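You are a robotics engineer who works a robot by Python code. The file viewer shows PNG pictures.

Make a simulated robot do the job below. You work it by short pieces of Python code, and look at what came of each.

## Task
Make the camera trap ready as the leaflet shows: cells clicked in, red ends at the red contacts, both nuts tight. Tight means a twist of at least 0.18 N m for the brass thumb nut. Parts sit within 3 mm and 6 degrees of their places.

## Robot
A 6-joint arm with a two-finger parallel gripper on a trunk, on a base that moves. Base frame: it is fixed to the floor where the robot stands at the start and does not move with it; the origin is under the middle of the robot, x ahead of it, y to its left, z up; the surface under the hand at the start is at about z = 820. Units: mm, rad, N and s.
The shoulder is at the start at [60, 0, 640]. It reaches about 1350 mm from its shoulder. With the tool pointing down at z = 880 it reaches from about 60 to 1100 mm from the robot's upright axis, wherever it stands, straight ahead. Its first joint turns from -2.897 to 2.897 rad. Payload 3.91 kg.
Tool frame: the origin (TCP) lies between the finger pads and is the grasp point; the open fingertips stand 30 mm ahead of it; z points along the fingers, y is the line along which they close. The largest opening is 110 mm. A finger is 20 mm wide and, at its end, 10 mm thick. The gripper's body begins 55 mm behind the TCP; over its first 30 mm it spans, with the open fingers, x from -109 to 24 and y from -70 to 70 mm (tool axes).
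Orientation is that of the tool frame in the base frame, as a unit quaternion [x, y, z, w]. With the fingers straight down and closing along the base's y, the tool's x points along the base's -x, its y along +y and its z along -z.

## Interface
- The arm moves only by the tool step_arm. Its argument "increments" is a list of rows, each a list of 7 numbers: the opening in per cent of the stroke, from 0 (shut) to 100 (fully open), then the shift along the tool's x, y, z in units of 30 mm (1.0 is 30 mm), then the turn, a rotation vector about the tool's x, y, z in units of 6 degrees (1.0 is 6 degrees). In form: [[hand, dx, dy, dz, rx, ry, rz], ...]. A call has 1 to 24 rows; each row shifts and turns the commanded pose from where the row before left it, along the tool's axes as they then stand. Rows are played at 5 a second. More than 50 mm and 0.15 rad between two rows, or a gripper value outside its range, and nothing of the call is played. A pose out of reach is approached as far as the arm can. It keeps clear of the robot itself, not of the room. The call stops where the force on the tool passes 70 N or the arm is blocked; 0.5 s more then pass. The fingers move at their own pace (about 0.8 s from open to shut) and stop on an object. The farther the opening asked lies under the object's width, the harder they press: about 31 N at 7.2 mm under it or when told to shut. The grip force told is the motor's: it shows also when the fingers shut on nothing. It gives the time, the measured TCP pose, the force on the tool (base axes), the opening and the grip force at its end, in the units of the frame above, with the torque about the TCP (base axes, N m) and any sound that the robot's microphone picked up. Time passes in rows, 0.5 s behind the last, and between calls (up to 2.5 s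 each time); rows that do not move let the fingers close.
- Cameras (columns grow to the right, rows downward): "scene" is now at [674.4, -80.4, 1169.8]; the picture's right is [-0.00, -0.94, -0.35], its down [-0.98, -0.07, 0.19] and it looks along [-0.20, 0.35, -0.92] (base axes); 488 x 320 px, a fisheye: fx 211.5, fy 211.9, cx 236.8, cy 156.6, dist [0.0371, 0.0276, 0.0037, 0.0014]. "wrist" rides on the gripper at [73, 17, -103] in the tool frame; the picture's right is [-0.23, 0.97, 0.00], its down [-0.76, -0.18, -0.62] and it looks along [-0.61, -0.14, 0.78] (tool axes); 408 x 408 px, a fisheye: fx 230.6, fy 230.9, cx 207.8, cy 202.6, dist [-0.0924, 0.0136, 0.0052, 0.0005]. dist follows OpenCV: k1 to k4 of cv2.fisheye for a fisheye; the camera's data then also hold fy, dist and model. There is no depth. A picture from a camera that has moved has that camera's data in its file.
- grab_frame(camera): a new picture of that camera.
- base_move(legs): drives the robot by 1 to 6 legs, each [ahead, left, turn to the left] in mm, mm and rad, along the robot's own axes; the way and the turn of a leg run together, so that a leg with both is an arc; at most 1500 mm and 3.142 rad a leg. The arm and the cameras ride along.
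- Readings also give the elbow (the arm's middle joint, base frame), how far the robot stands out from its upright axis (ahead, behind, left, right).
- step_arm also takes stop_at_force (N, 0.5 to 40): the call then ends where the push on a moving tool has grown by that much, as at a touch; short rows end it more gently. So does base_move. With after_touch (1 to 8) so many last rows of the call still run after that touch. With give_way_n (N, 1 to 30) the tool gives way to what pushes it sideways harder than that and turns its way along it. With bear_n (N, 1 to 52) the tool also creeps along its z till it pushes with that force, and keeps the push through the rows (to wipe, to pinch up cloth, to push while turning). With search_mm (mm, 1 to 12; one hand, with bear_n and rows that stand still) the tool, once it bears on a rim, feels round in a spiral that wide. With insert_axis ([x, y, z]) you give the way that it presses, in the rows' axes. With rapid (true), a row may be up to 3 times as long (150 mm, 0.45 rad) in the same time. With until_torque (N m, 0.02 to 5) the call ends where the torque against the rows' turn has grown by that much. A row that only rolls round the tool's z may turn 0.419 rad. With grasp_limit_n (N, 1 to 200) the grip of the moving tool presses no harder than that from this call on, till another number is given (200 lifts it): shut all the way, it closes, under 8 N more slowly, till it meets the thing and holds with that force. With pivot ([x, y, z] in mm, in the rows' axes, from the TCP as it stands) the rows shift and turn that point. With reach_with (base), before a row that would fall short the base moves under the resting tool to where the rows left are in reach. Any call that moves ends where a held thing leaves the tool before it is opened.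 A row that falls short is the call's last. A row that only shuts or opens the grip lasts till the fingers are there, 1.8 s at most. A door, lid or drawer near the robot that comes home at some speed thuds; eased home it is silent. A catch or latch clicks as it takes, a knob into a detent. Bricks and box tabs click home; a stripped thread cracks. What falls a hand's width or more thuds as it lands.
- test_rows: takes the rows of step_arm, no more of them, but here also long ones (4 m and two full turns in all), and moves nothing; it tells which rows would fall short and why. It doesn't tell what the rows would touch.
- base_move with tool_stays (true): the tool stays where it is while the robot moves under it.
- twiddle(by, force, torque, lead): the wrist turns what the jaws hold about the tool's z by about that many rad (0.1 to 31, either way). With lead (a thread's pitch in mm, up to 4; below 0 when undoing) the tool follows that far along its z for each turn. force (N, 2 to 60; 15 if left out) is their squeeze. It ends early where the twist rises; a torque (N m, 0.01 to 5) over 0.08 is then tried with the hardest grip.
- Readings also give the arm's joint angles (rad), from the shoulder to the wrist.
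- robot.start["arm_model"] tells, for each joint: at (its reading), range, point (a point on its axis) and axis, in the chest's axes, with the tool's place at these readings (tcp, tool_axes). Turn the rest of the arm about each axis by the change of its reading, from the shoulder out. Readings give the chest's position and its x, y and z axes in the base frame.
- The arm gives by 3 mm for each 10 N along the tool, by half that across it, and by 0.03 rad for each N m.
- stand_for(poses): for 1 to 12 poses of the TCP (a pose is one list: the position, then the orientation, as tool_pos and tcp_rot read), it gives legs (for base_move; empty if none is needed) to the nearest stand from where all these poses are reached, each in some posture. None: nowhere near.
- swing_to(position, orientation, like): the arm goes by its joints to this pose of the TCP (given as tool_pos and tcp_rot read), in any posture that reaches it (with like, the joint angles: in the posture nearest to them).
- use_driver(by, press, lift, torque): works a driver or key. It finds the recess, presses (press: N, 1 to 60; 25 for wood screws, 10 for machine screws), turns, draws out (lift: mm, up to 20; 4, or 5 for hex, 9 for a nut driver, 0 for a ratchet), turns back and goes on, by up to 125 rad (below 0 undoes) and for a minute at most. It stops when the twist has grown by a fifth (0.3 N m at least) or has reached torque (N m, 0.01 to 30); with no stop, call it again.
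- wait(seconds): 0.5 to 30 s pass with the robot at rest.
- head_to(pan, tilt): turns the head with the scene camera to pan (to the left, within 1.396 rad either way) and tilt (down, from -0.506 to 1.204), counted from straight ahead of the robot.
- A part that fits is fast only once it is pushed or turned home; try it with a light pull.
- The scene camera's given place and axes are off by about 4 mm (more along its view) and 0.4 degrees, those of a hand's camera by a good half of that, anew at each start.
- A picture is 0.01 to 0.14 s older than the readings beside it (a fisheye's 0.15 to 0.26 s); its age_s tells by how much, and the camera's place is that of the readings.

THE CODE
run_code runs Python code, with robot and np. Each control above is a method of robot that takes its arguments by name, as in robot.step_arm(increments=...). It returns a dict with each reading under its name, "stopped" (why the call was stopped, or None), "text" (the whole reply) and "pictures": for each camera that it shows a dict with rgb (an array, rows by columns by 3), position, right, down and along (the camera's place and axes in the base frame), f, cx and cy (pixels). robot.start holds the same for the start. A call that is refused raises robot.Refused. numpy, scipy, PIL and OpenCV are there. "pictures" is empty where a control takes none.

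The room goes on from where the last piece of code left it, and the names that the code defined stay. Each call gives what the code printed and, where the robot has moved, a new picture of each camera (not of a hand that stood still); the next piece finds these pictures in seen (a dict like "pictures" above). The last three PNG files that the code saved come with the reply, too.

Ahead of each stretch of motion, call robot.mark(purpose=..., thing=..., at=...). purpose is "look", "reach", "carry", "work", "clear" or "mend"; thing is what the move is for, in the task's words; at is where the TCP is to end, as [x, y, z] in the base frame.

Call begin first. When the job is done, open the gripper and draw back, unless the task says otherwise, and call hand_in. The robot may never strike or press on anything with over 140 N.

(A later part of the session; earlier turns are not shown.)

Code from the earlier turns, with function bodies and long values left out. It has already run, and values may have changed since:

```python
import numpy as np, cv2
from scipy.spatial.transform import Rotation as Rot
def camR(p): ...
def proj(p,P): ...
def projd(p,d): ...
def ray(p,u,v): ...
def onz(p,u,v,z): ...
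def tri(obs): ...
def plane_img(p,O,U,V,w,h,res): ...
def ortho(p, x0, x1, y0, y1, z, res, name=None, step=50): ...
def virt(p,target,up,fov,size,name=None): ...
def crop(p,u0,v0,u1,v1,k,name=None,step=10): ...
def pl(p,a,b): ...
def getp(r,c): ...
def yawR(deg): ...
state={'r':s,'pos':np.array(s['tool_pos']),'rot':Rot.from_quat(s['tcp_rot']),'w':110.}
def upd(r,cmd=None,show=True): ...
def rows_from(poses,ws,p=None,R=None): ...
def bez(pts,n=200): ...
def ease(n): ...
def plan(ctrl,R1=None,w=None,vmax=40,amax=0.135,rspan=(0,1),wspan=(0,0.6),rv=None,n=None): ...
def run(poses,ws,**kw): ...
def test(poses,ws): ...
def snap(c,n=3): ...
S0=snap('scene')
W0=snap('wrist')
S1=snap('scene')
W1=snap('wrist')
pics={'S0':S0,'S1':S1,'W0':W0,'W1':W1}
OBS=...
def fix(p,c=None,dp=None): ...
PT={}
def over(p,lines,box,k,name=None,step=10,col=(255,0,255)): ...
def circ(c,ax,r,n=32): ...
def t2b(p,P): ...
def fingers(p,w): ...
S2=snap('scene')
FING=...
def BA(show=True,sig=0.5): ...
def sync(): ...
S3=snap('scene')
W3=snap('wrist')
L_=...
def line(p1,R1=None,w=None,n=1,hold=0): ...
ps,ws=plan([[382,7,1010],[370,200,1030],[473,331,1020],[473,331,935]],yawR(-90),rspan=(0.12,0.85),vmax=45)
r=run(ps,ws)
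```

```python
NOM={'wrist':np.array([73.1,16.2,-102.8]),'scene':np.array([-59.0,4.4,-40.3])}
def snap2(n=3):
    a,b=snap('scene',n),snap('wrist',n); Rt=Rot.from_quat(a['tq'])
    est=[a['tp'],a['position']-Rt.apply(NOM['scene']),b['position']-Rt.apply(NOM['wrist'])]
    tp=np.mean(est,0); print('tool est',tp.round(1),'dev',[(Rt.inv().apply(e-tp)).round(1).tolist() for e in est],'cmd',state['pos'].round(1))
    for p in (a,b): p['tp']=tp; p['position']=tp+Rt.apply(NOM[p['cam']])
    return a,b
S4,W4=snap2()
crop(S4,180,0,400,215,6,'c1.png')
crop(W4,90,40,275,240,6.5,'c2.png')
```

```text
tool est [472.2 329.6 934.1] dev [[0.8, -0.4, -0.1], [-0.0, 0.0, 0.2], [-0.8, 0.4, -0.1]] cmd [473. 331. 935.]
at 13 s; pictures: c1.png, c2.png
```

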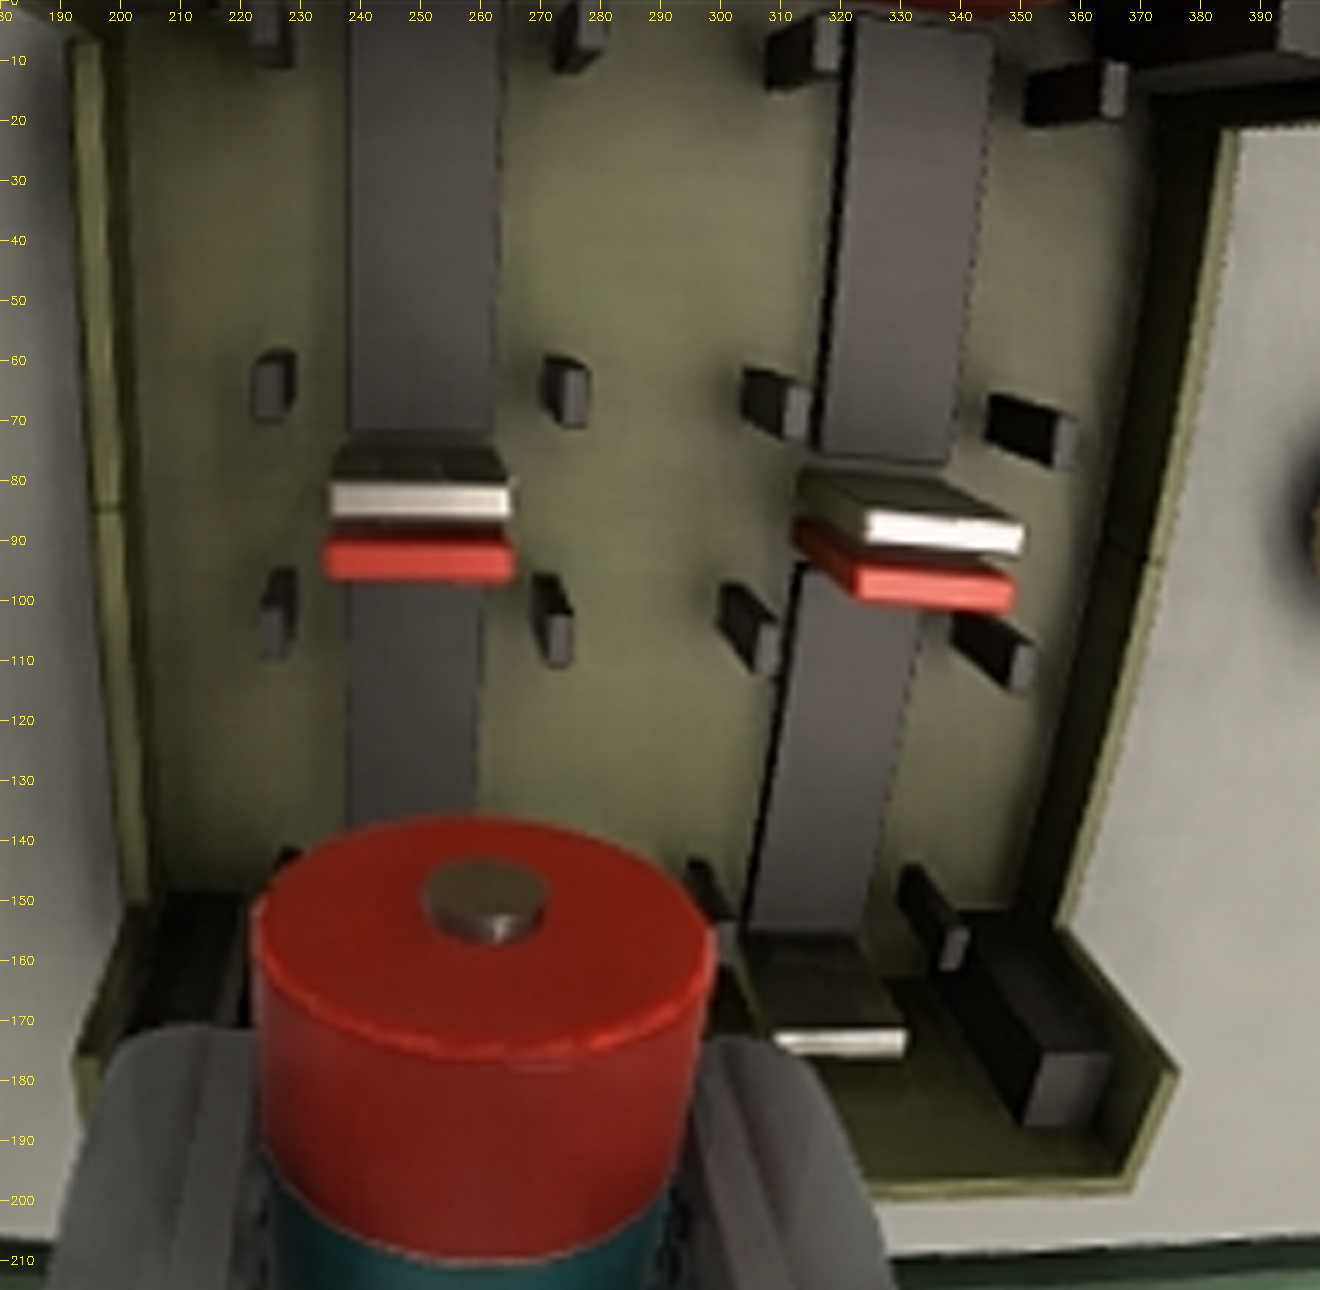

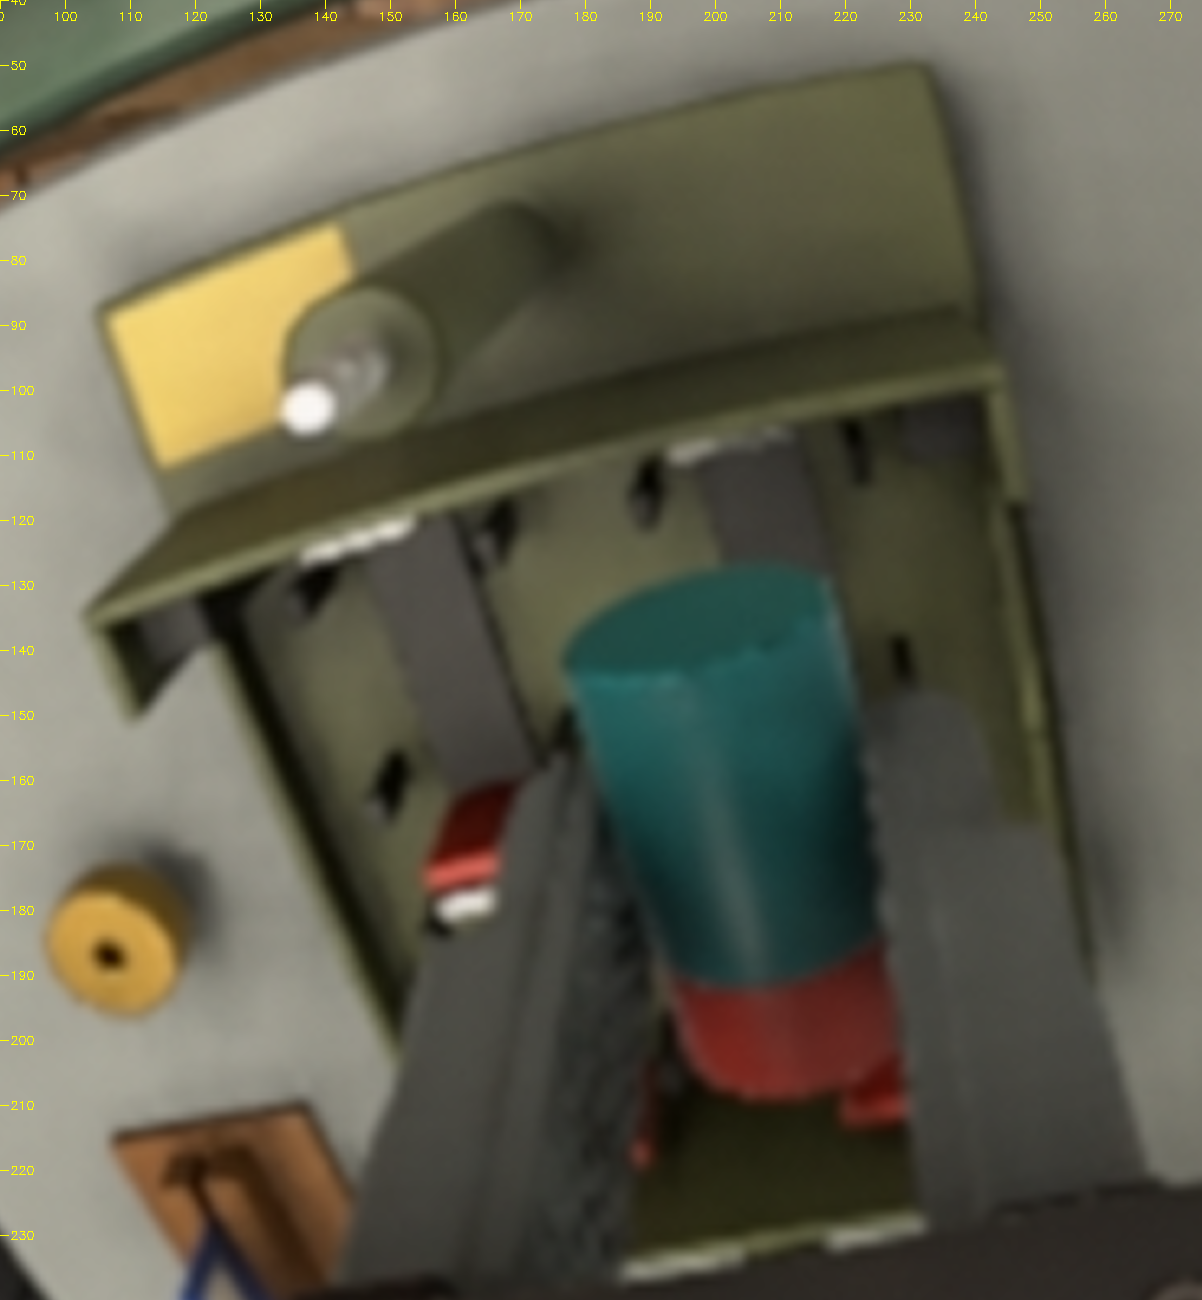

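```python
Rt=Rot.from_quat(S4['tq']); print(S4['head'],Rt.inv().apply(S4['along']).round(4),Rt.inv().apply(S4['right']).round(4), Rot.from_quat(S3['tq']).inv().apply(S3['right']).round(4),Rot.from_quat(S2['tq']).inv().apply(S2['right']).round(4))
def cellin(p,x=0,y=0,z=25,L=50): return [t2b(p,circ([x-L/2+1.5,y,z],[1,0,0],12.7)),t2b(p,circ([x+L/2,y,z],[1,0,0],12.7)),t2b(p,circ([x-L/2,y,z],[1,0,0],3.3))]
over(S4,fingers(S4,24.8)+cellin(S4),(170,110,350,320),6,'c1.png')
over(W4,fingers(W4,24.8)+cellin(W4),(130,110,280,240),8,'c2.png')
```

```text
[0.051, 0.543] [0.5171 0.0422 0.8549] [-5.000e-04 -9.988e-01  4.960e-02] [ 4.000e-04 -9.987e-01  5.160e-02] [ 4.000e-04 -9.987e-01  5.170e-02]
at 13 s; pictures: c1.png, c2.png
```

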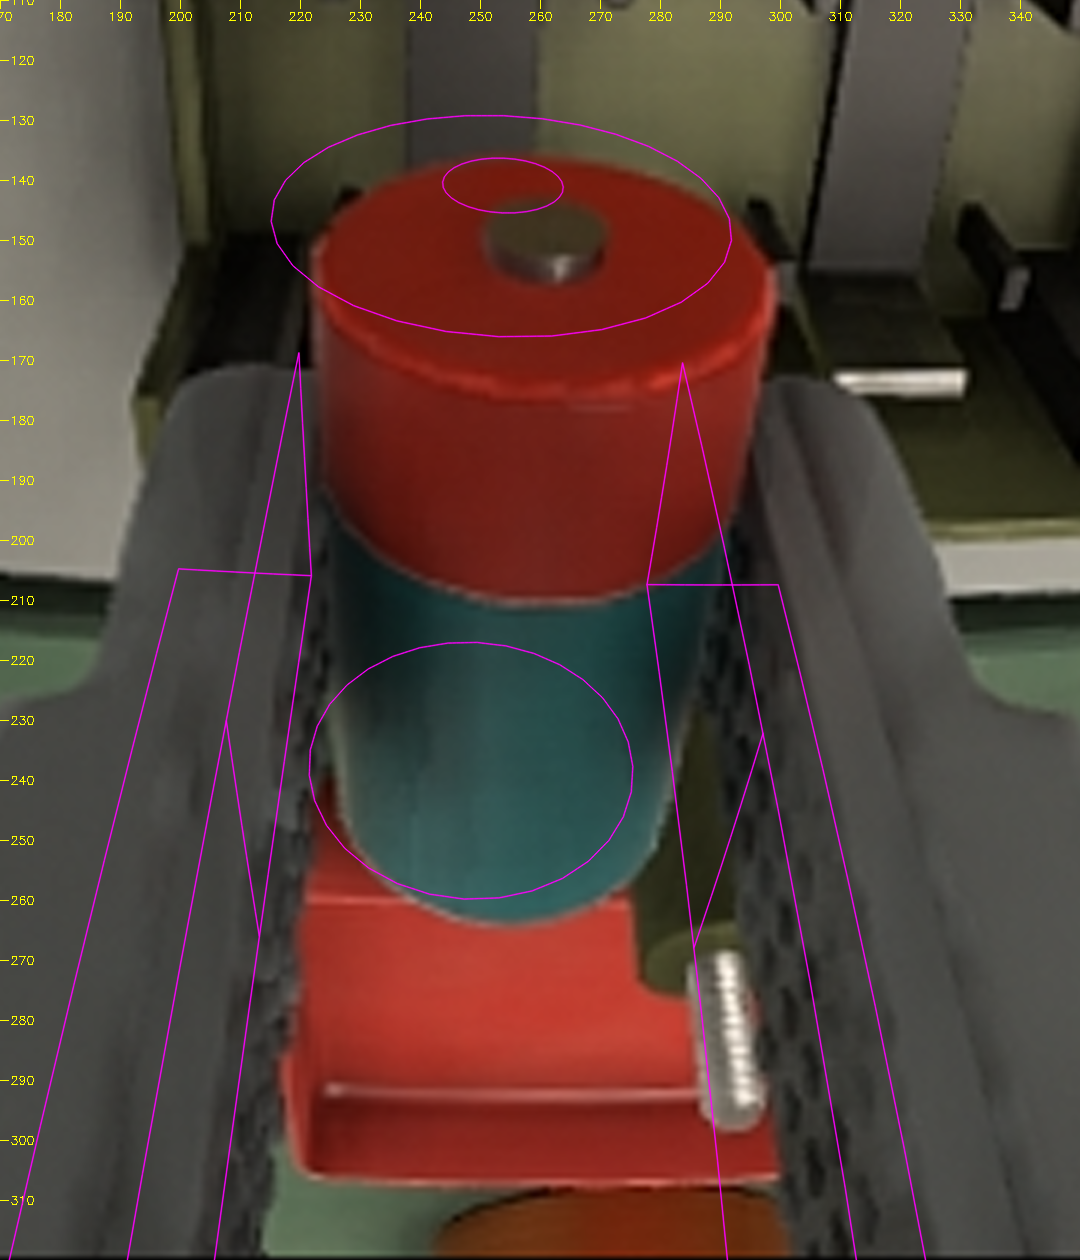

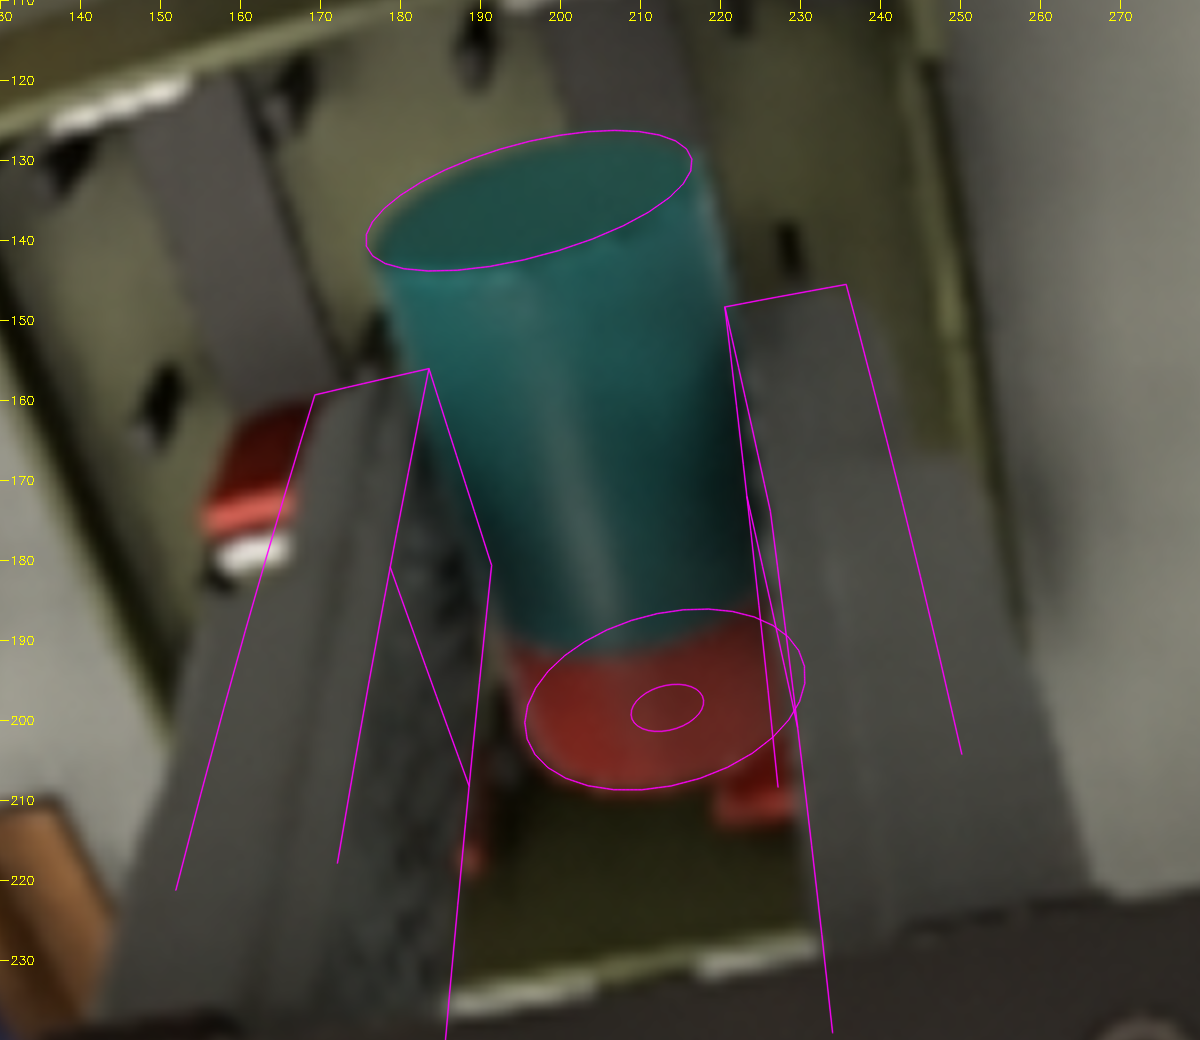

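```python
for n in ['nut1','redA','redB','hold++','wall--','wall+-']:
    print(n,proj(fix(S4),PT[n]).round(1),proj(fix(W4),PT[n]).round(1))
crop(S4,330,0,488,140,8,'c1.png')
a=snap('scene',1); print(a['position'],a['age_s'],np.abs(a['rgb'].astype(int)-S4['rgb']).mean(),np.abs(seen['scene']['rgb'].astype(int)-S4['rgb']).mean())
print(state['r']['text'])
```

```text
nut1 [421.3  92.9] [103.7 185.9]
redA [249.9  94.2] [213.3 162.3]
redB [336.7  99.8] [160.2 172.7]
hold++ [411.6  17.8] [133.8 210.8]
wall-- [425.6 -15.5] [152.3 239.3]
wall+- [174.3 -37.5] [259.5 220.5]
[476.7 270.7 974.4] 0.186 0.6507791154371585 0.6528944672131147
t: 12.5
tool_pos: [471.8, 330.4, 934.2]
tcp_rot: [0.707, 0.708, -0.001, 0.002]
wrist_force: [-0.3, 0.3, -0.7]
wrist_torque: [0.0, 0.03, -0.01]
gripper_width: 24.8
grip_force: 30.8
joint angles: [-0.677, -0.105, 0.0, 1.929, -0.003, 1.318, 2.248]
elbow: [47.6, -10.8, 1236.1]
joints allow a turn about the tool's z of: [0.698, -5.236]
robot x, y, heading: [2.0, 0.6, -0.001]
stands out: [537.0, 305.0, 431.0, 305.0]
chest position: [61.9, 0.5, 639.1]
chest axes: [[1.0, 0.0, -0.0022], [0.0, 1.0, -0.001], [0.0022, 0.001, 1.0]]
head pan, tilt: [0.051, 0.543]
at 13 s; pictures: c1.png
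```

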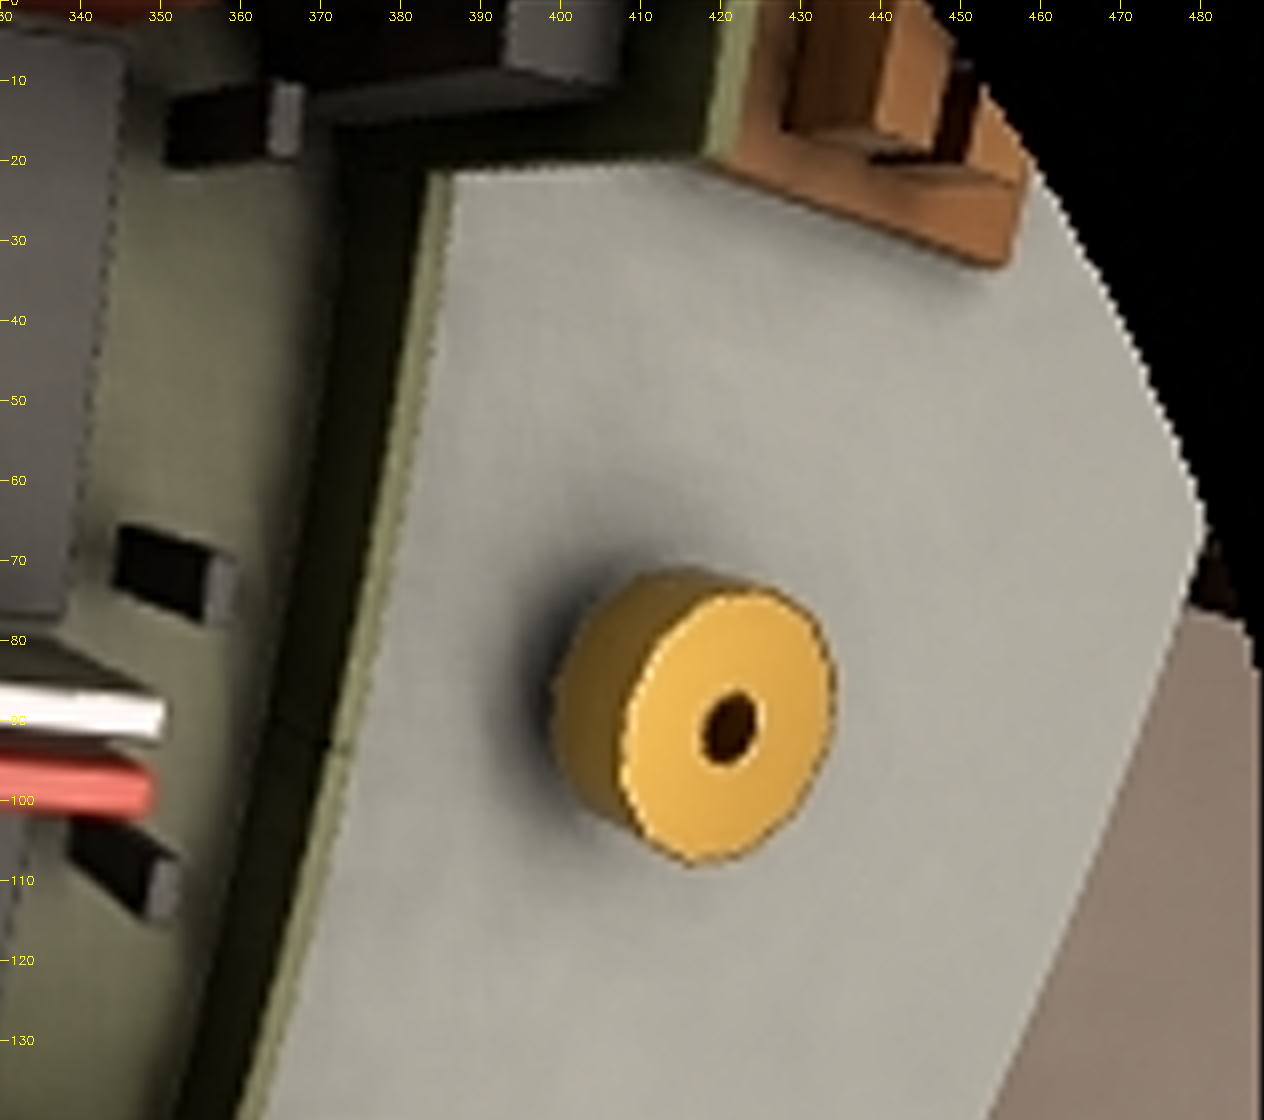

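```python
pics.update(S4=S4,W4=W4,S3=S3,W3=W3)
OBS['rack++'].append(('S3',183.3,110)); OBS['rack-+'].append(('W3',236,105.5))
OBS['c2flat'].append(('S3',387,153.5)); OBS['c1nub'].append(('S3',253.2,147.8))
OBS['redA'].append(('S4',249.8,93.5)); OBS['redB']+= [('S4',335.8,98.3),('W4',161,174)]
OBS['nut1']+=[('S4',421.1,91),('W4',106.5,186.8)]; OBS['hold++'].append(('W4',137,209.5))
OBS.update({'prB1':[('S4',350.3,111),('W4',149.3,165)],'prB2':[('S4',339.3,158.3),('W4',137.5,133)],
'whBfar':[('S4',320,173.8),('W4',145,123),('S1',93.3,145.7)],'whBmid':[('S4',337.3,88.8),('W4',161.5,179),('S1',116,147.3)],
'whAfar':[('W4',202,108),('S1',90.5,112.5)],'whAmid':[('S4',250,83.3),('S1',113.5,109.7)],
'wall-+':[('S4',368.5,198.5),('W4',102.5,134.5)],'lip-+':[('S4',376.3,178.5),('W4',110,150.5)],'lip++':[('S4',192.5,176),('W4',248,117.5)],
'wall++':[('W4',244.3,96.5),('S1',76,90.5)],
'stud2tip':[('S4',292,295),('W4',137.3,102.8)],'stud2base':[('S4',289,270),('W4',145.5,96)],
'hold-+':[('S4',455.8,33.3),('W4',107,215)]})
FING+=[('S3',[-10,21.4,30],197,171),('S3',[-10,-21.4,30],308,174),('W3',[10,-21.4,30],169,160),('W3',[10,21.4,30],235,145.5)]
BA()
# held cell by the two cameras
for nm,p,uv in (('nub',S4,(261,149.5)),('flat',W4,(197,135.5))):
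    q=fix(p); d=ray(q,*uv); Rt=Rot.from_quat(p['tq']); o=Rt.inv().apply(q['position']-p['tp']); d=Rt.inv().apply(d)
    print(nm,[(o+d*(z-o[2])/d[2]).round(1) for z in (24,25,26)])
```

```text
scene [ 1.5 -0.1  4.4] [-0.06  0.25  0.02] sd [0.4 0.4 0.5] wrist [ 1.8  0.8 -1.6] [-0.04 -0.01 -0.13] sd [0.5 0.5 0.7]
fing [(0.3, 0.2), (-0.5, 0.7), (1.4, 2.9), (-2.1, 0.9), (-0.6, -0.7), (1.3, -1.5), (1.5, 0.4), (1.1, -0.2), (1.9, 2.4), (1.1, -2.7), (-1.0, -2.8), (2.7, -0.7), (0.2, 0.5)]
rack++ [415.4  33.7 823.5] [0.4 0.4 1. ] S1(1.0,0.7) W1(0.4,-0.6) S0(0.8,-0.1) S2(-0.1,-0.9) S3(-0.6,-1.3)
rack-+ [348.7  33.6 825.5] [0.4 0.4 0.9] S1(0.3,0.7) W1(0.5,-0.5) S0(0.4,0.4) S2(-0.1,-0.5) W3(0.2,0.2)
rack-- [ 348.9 -177.1  823.3] [0.9 1.1 1.5] W1(0.2,-0.2) S0(0.2,0.2)
rack+- [ 415.6 -176.1  822.4] [0.8 1.  1.5] W0(0.0,0.1) S0(0.2,0.3) S2(-0.0,-0.2)
c1nub [407.6   7.  838.1] [0.9 0.3 1.6] S1(0.8,0.5) S0(0.4,0.2) S3(-0.7,-1.7)
c2flat [406.1 -45.4 836.1] [0.6 0.8 1.1] S1(-0.1,0.7) S0(0.3,0.0) S3(-0.1,-1.5)
c3flat [407.4 -97.1 838.6] [0.8 1.  1.5] S1(0.2,0.4) S0(0.3,0.4)
stud1tip [448.8 211.9 922.3] [0.5 1.  0.9] S1(1.1,0.3) W1(0.5,-0.1) S0(0.1,0.5)
stud1base [448.  211.  907.3] [0.5 1.3 1.2] S1(1.0,0.5) W1(0.5,-0.0)
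plate-- [385.8 197.4 824.5] [0.7 1.1 1.5] S1(1.1,0.0) W1(0.6,-0.2) S0(-0.2,0.6)
wall+- [508.  235.4 869.7] [1.  1.9 1.8] S1(0.8,0.4) W1(0.3,-0.1)
wall-- [389.7 233.9 869.7] [0.6 1.4 1.4] S1(0.8,0.3) W1(0.4,-0.0)
nut1 [342.  292.6 833.9] [0.7 0.6 0.8] S1(1.1,0.1) W1(0.0,0.2) S0(-0.4,1.1) S4(-0.5,0.0) W4(-0.6,0.0)
hold-- [306.6 174.5 820.5] [0.9 1.  1.5] S1(0.4,0.4) W1(0.2,-0.0) S0(0.3,0.0)
hold+- [355.5 173.  820.3] [0.7 1.1 1.7] S1(0.6,0.3) W1(0.3,-0.1)
hold++ [357.2 241.7 821. ] [0.7 0.7 0.9] S1(0.9,-0.0) W1(0.3,0.1) S0(-0.0,0.0) W4(-1.4,0.3)
redA [474.  301.9 852.9] [0.5 0.6 1.2] S1(0.8,0.4) W1(0.3,0.0) S4(-0.9,-0.2)
redB [422.2 301.8 852.4] [0.6 0.5 0.9] S1(0.5,0.4) W1(0.0,0.1) S4(0.1,-0.1) W4(1.3,-0.5)
card+ [332.  230.4 857.7] [0.8 1.4 1.5] S1(0.5,0.2) W1(0.2,-0.1)
card- [331.6 187.  858.1] [0.7 1.1 1.4] S1(0.6,0.3) W1(0.3,-0.1)
prB1 [408.4 310.9 846. ] [0.8 0.5 1.2] S4(-1.3,-0.2) W4(-1.7,0.5)
prB2 [408.2 346.7 845.8] [0.9 0.7 1.1] S4(-1.8,-0.2) W4(-2.5,0.7)
whBfar [422.5 355.8 852.5] [0.6 0.6 0.9] S4(-0.7,-0.2) W4(-1.2,0.1) S1(0.4,0.1)
whBmid [422.2 296.  852.3] [0.6 0.5 1. ] S4(0.1,-0.2) W4(2.8,-0.6) S1(0.5,0.3)
whAfar [473.5 355.8 852.6] [0.6 0.7 1.1] W4(-1.2,0.1) S1(0.6,0.4)
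whAmid [474.  296.3 851.7] [0.5 0.6 1.3] S4(-0.9,-0.2) S1(0.6,0.4)
wall-+ [389.  363.3 871.2] [0.7 0.6 0.9] S4(-0.8,-0.1) W4(-1.2,0.3)
lip-+ [389.2 346.6 870.5] [0.7 0.6 0.9] S4(-0.9,-0.1) W4(-1.2,0.4)
lip++ [506.9 346.4 871.9] [0.5 0.6 0.9] S4(-1.4,-0.2) W4(-2.0,-0.0)
wall++ [507.6 363.7 872. ] [0.6 0.7 1.1] W4(-1.2,-0.0) S1(0.6,0.4)
stud2tip [447.8 386.5 923.9] [0.5 0.6 0.6] S4(-0.8,-0.1) W4(-1.5,0.2)
stud2base [448.  386.7 907.9] [0.5 0.6 0.7] S4(-1.2,-0.2) W4(-1.8,0.4)
hold-+ [308.3 242.1 821.8] [1.9 0.8 1.8] S4(-0.9,-0.1) W4(-1.1,0.7)
nub [array([-23.2,  -2.2,  24. ]), array([-22.6,  -2.3,  25. ]), array([-22.1,  -2.3,  26. ])]
flat [array([24.4,  0. , 24. ]), array([24. , -0.1, 25. ]), array([23.6, -0.3, 26. ])]
at 13 s; pictures: none, as the robot has not moved
```

```python
robot.mark(purpose='carry',thing='first cell',at=[475,328.5,890])
ps,ws=plan([[476,329.7,915],[476,329.7,891]],yawR(-90),vmax=20)
r=run(ps,ws)
S5,W5=snap2()
def box(c,h):
    c=np.array(c,float); x,y,z=h
    T=[c+[x,y,z],c+[x,-y,z],c+[-x,-y,z],c+[-x,y,z],c+[x,y,z]]
    return [T]
BC=np.array([448.1,299.0])
def baymodel(dx=0,dy=0):
    o=[]
    for x in (474,422.2):
        for y in (301.9,355.8,296.1,242.2): o+=box([x+dx,y+dy,852.5],[8,1.5,0])
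    return o
over(S5,baymodel()+cellin(S5,0.5,0,22,49.6),(180,40,380,280),5.5,'c1.png')
over(W5,baymodel()+cellin(W5,0.5,0,22,49.6),(110,90,270,240),8,'c2.png')
```

```text
t 13.7 pos [476.4, 327.6, 892.5] ypr [-8.992e+01 -2.400e-01  8.000e-02] F [0.0, -0.4, -0.1] T [0.02, 0.02, -0.01] w 24.8 g 31.3 stop: None
   > joints allow a turn about the tool's z of: [0.698, -5.236]
tool est [476.6 327.  891.5] dev [[0.6, -0.2, -1.0], [-0.1, -0.4, 0.4], [-0.5, 0.6, 0.6]] cmd [476.  329.7 891. ]
at 14 s; pictures: scene, wrist, c1.png, c2.png
```

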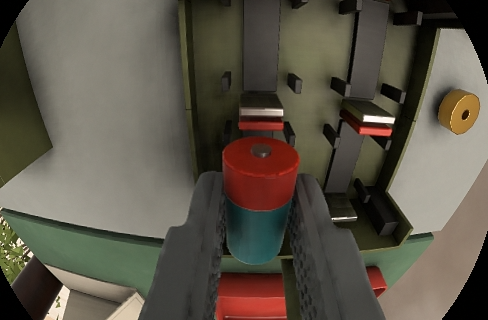

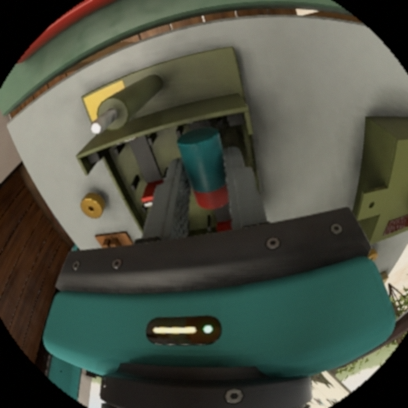

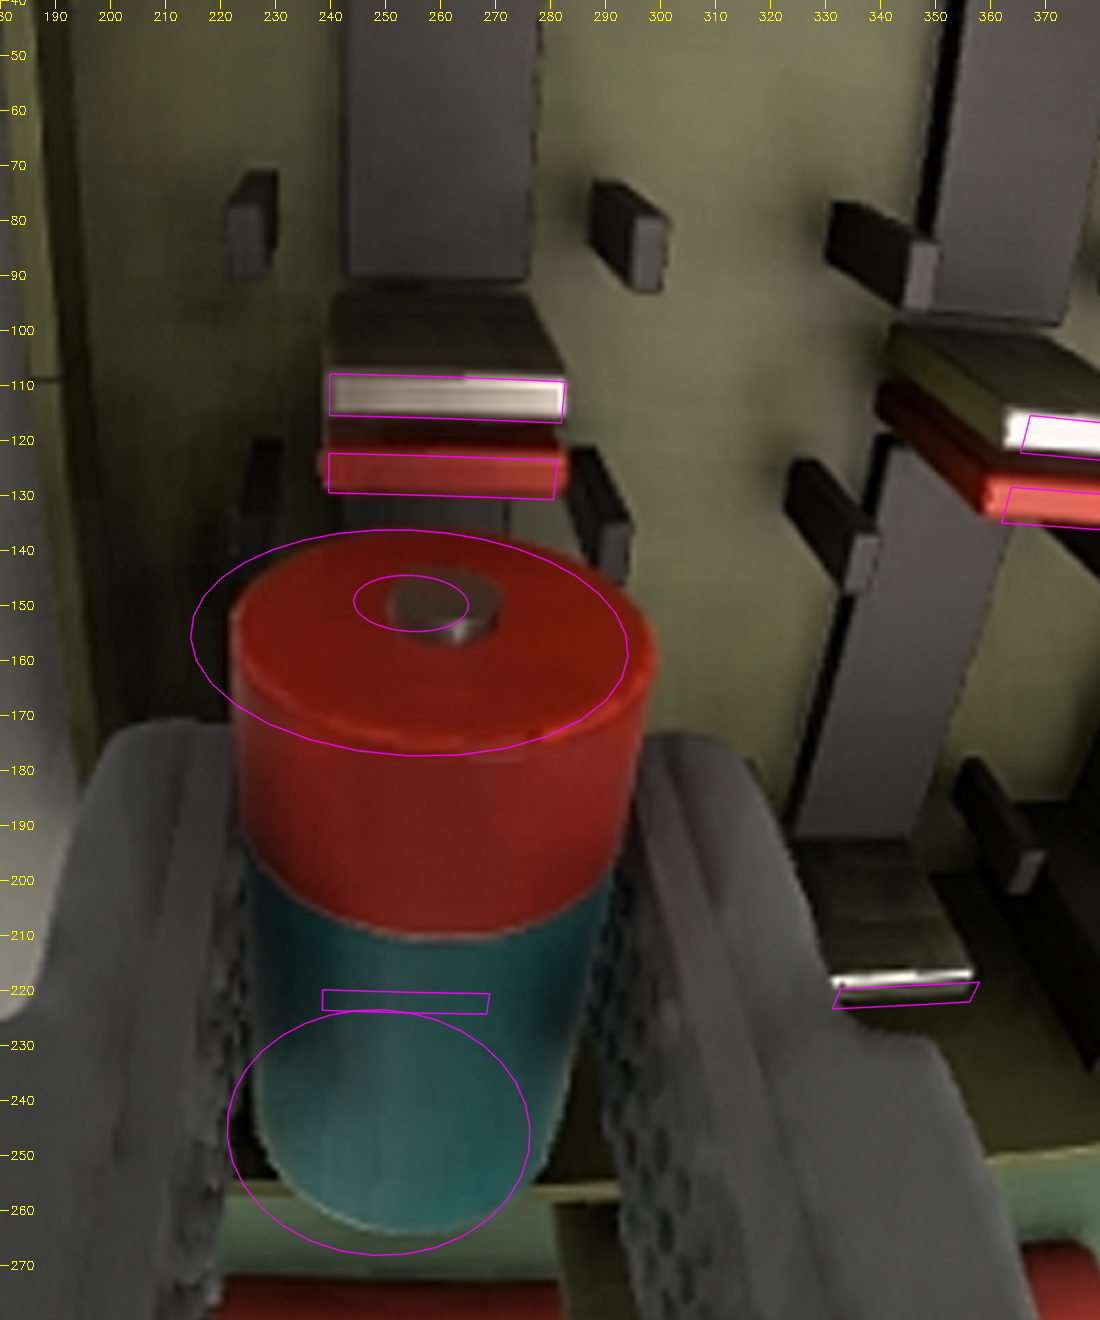

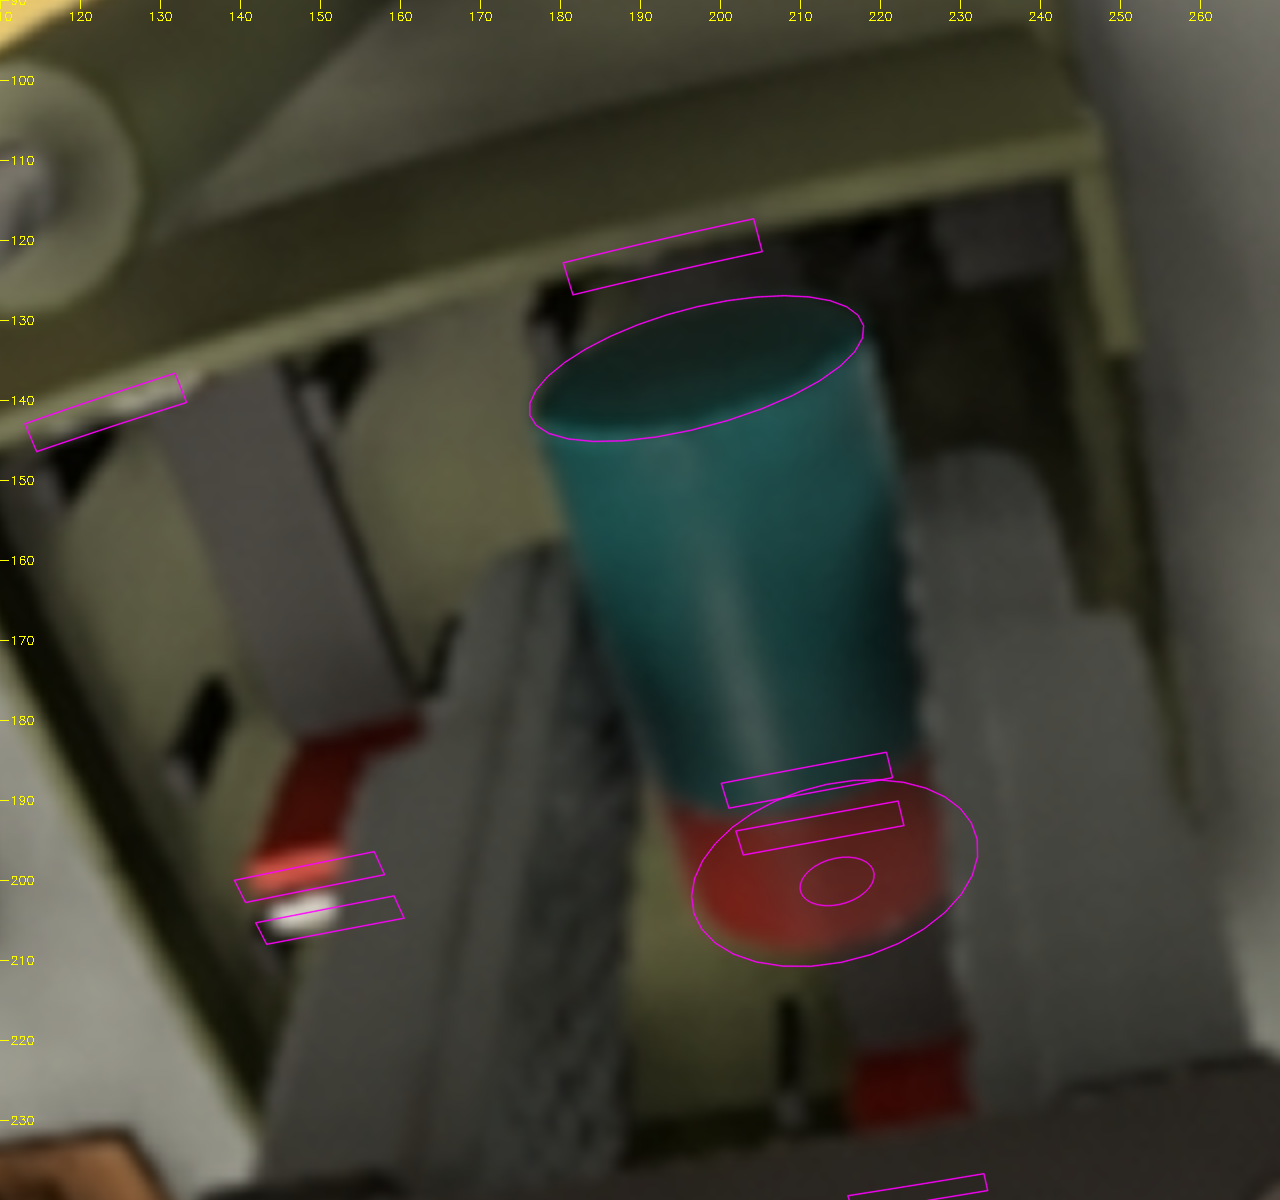

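```python
robot.mark(purpose='work',thing='first cell',at=[475,329,864])
p=state['pos']+[-0.5,1.4,0]
ps=[(p+[0,0,-dz],yawR(-90)) for dz in (1,4,8,12,16,20,23,26,29,32)]
r=run(ps,[0]*len(ps),stop_at_force=6)
```

```text
t 15.6 pos [475.6, 328.9, 874.3] ypr [-90.    -0.57  -0.24] F [-3.1, -2.9, -5.1] T [-0.08, 0.06, 0.01] w 24.8 g 31.2 stop: stopped in row 7: the force on the tool changed by as much as was asked; the commanded pose now lies on the row's line, as far along as the tool got
   > joints allow a turn about the tool's z of: [0.698, -5.236]
   > stopped in row 7: the force on the tool changed by as much as was asked; the commanded pose now lies on the row's line, as far along as the tool got
at 16 s; pictures: scene, wrist
```

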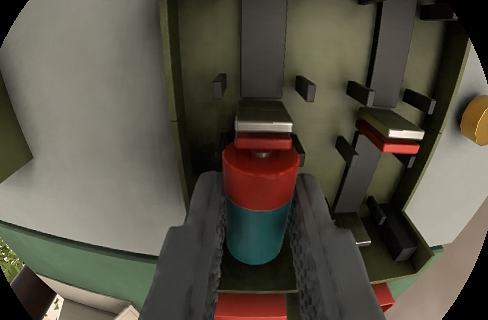

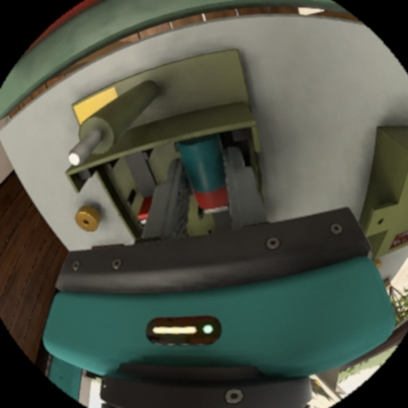

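```python
S6,W6=snap2()
over(S6,baymodel(),(190,60,400,280),5.5,'c1.png')
crop(W6,110,90,290,240,7,'c2.png')
```

```text
tool est [476.  329.  873.8] dev [[-0.1, -0.4, -0.5], [0.5, 0.0, 0.7], [-0.4, 0.4, -0.2]] cmd [475.6 328.9 874.3]
at 16 s; pictures: c1.png, c2.png
```

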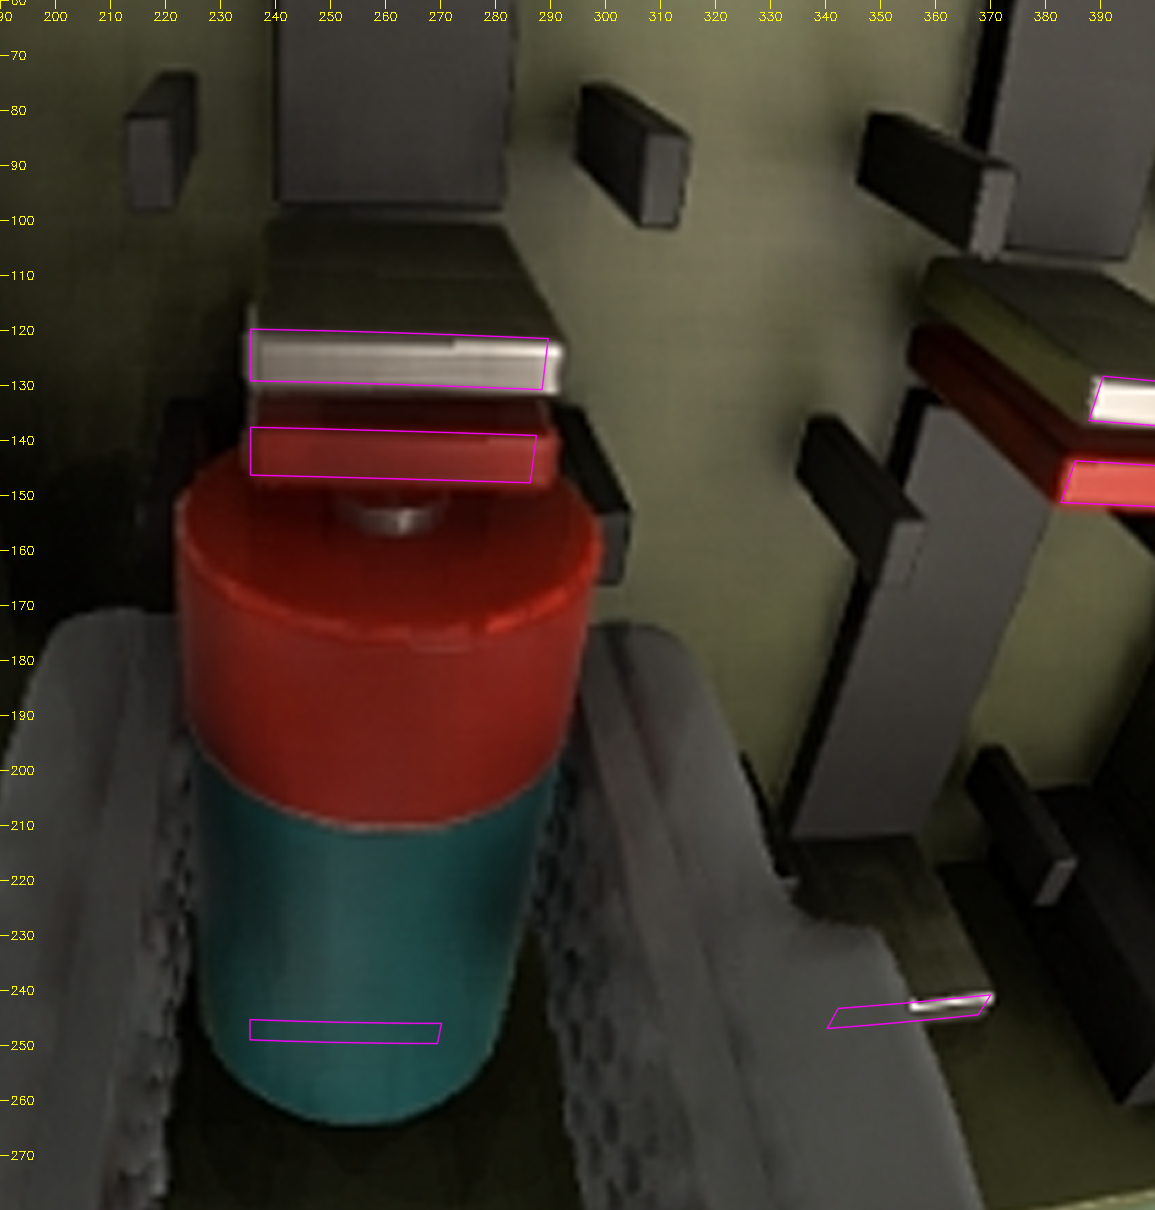

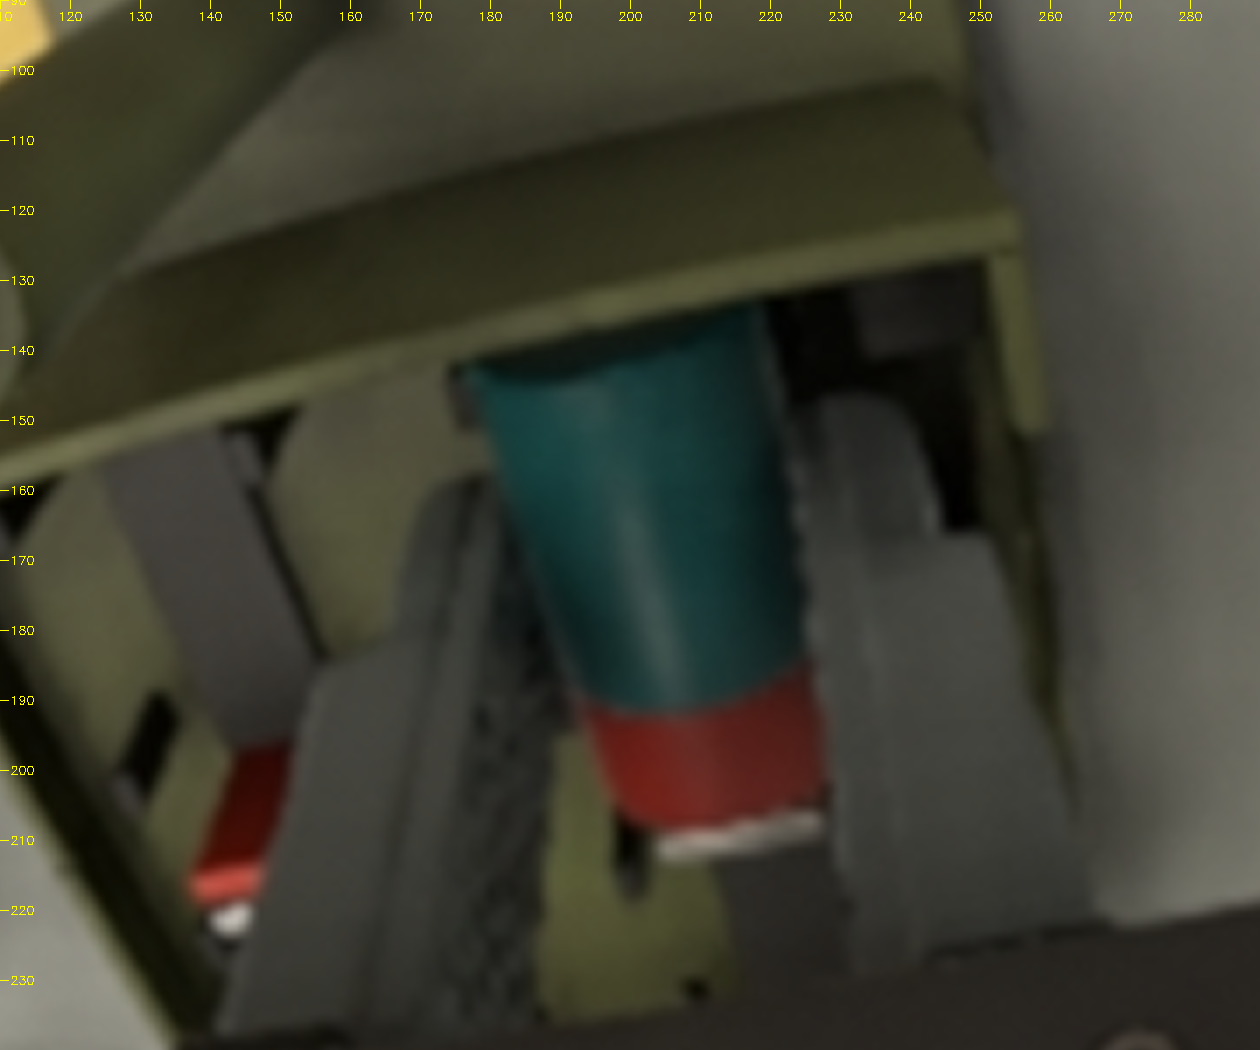

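```python
p=state['pos']+[-0.4,-0.4,0]; Rk=state['rot']
ps=[(p+[0,0,-dz],Rk) for dz in (2,4,6,8,10,12,14,16,18)]
r=run(ps,[0]*len(ps),stop_at_force=22)
S7,W7=snap2()
over(S7,baymodel(),(190,60,400,280),5.5,'c1.png')
```

```text
t 18.1 pos [476.1, 330.5, 868.7] ypr [-9.e+01 -8.e-02 -8.e-02] F [-0.6, -3.7, 0.9] T [0.04, 0.01, 0.03] w 24.8 g 30.9 stop: stopped in row 9: the force on the tool changed by as much as was asked; the commanded pose now lies on the row's line, as far along as the tool got
   > joints allow a turn about the tool's z of: [0.698, -5.236]
   > heard: snap
   > stopped in row 9: the force on the tool changed by as much as was asked; the commanded pose now lies on the row's line, as far along as the tool got
tool est [476.1 329.8 868.8] dev [[0.7, 0.0, 0.1], [-0.3, -0.5, 0.3], [-0.4, 0.5, -0.5]] cmd [476.1 330.5 868.7]
at 18 s; pictures: scene, wrist, c1.png
```

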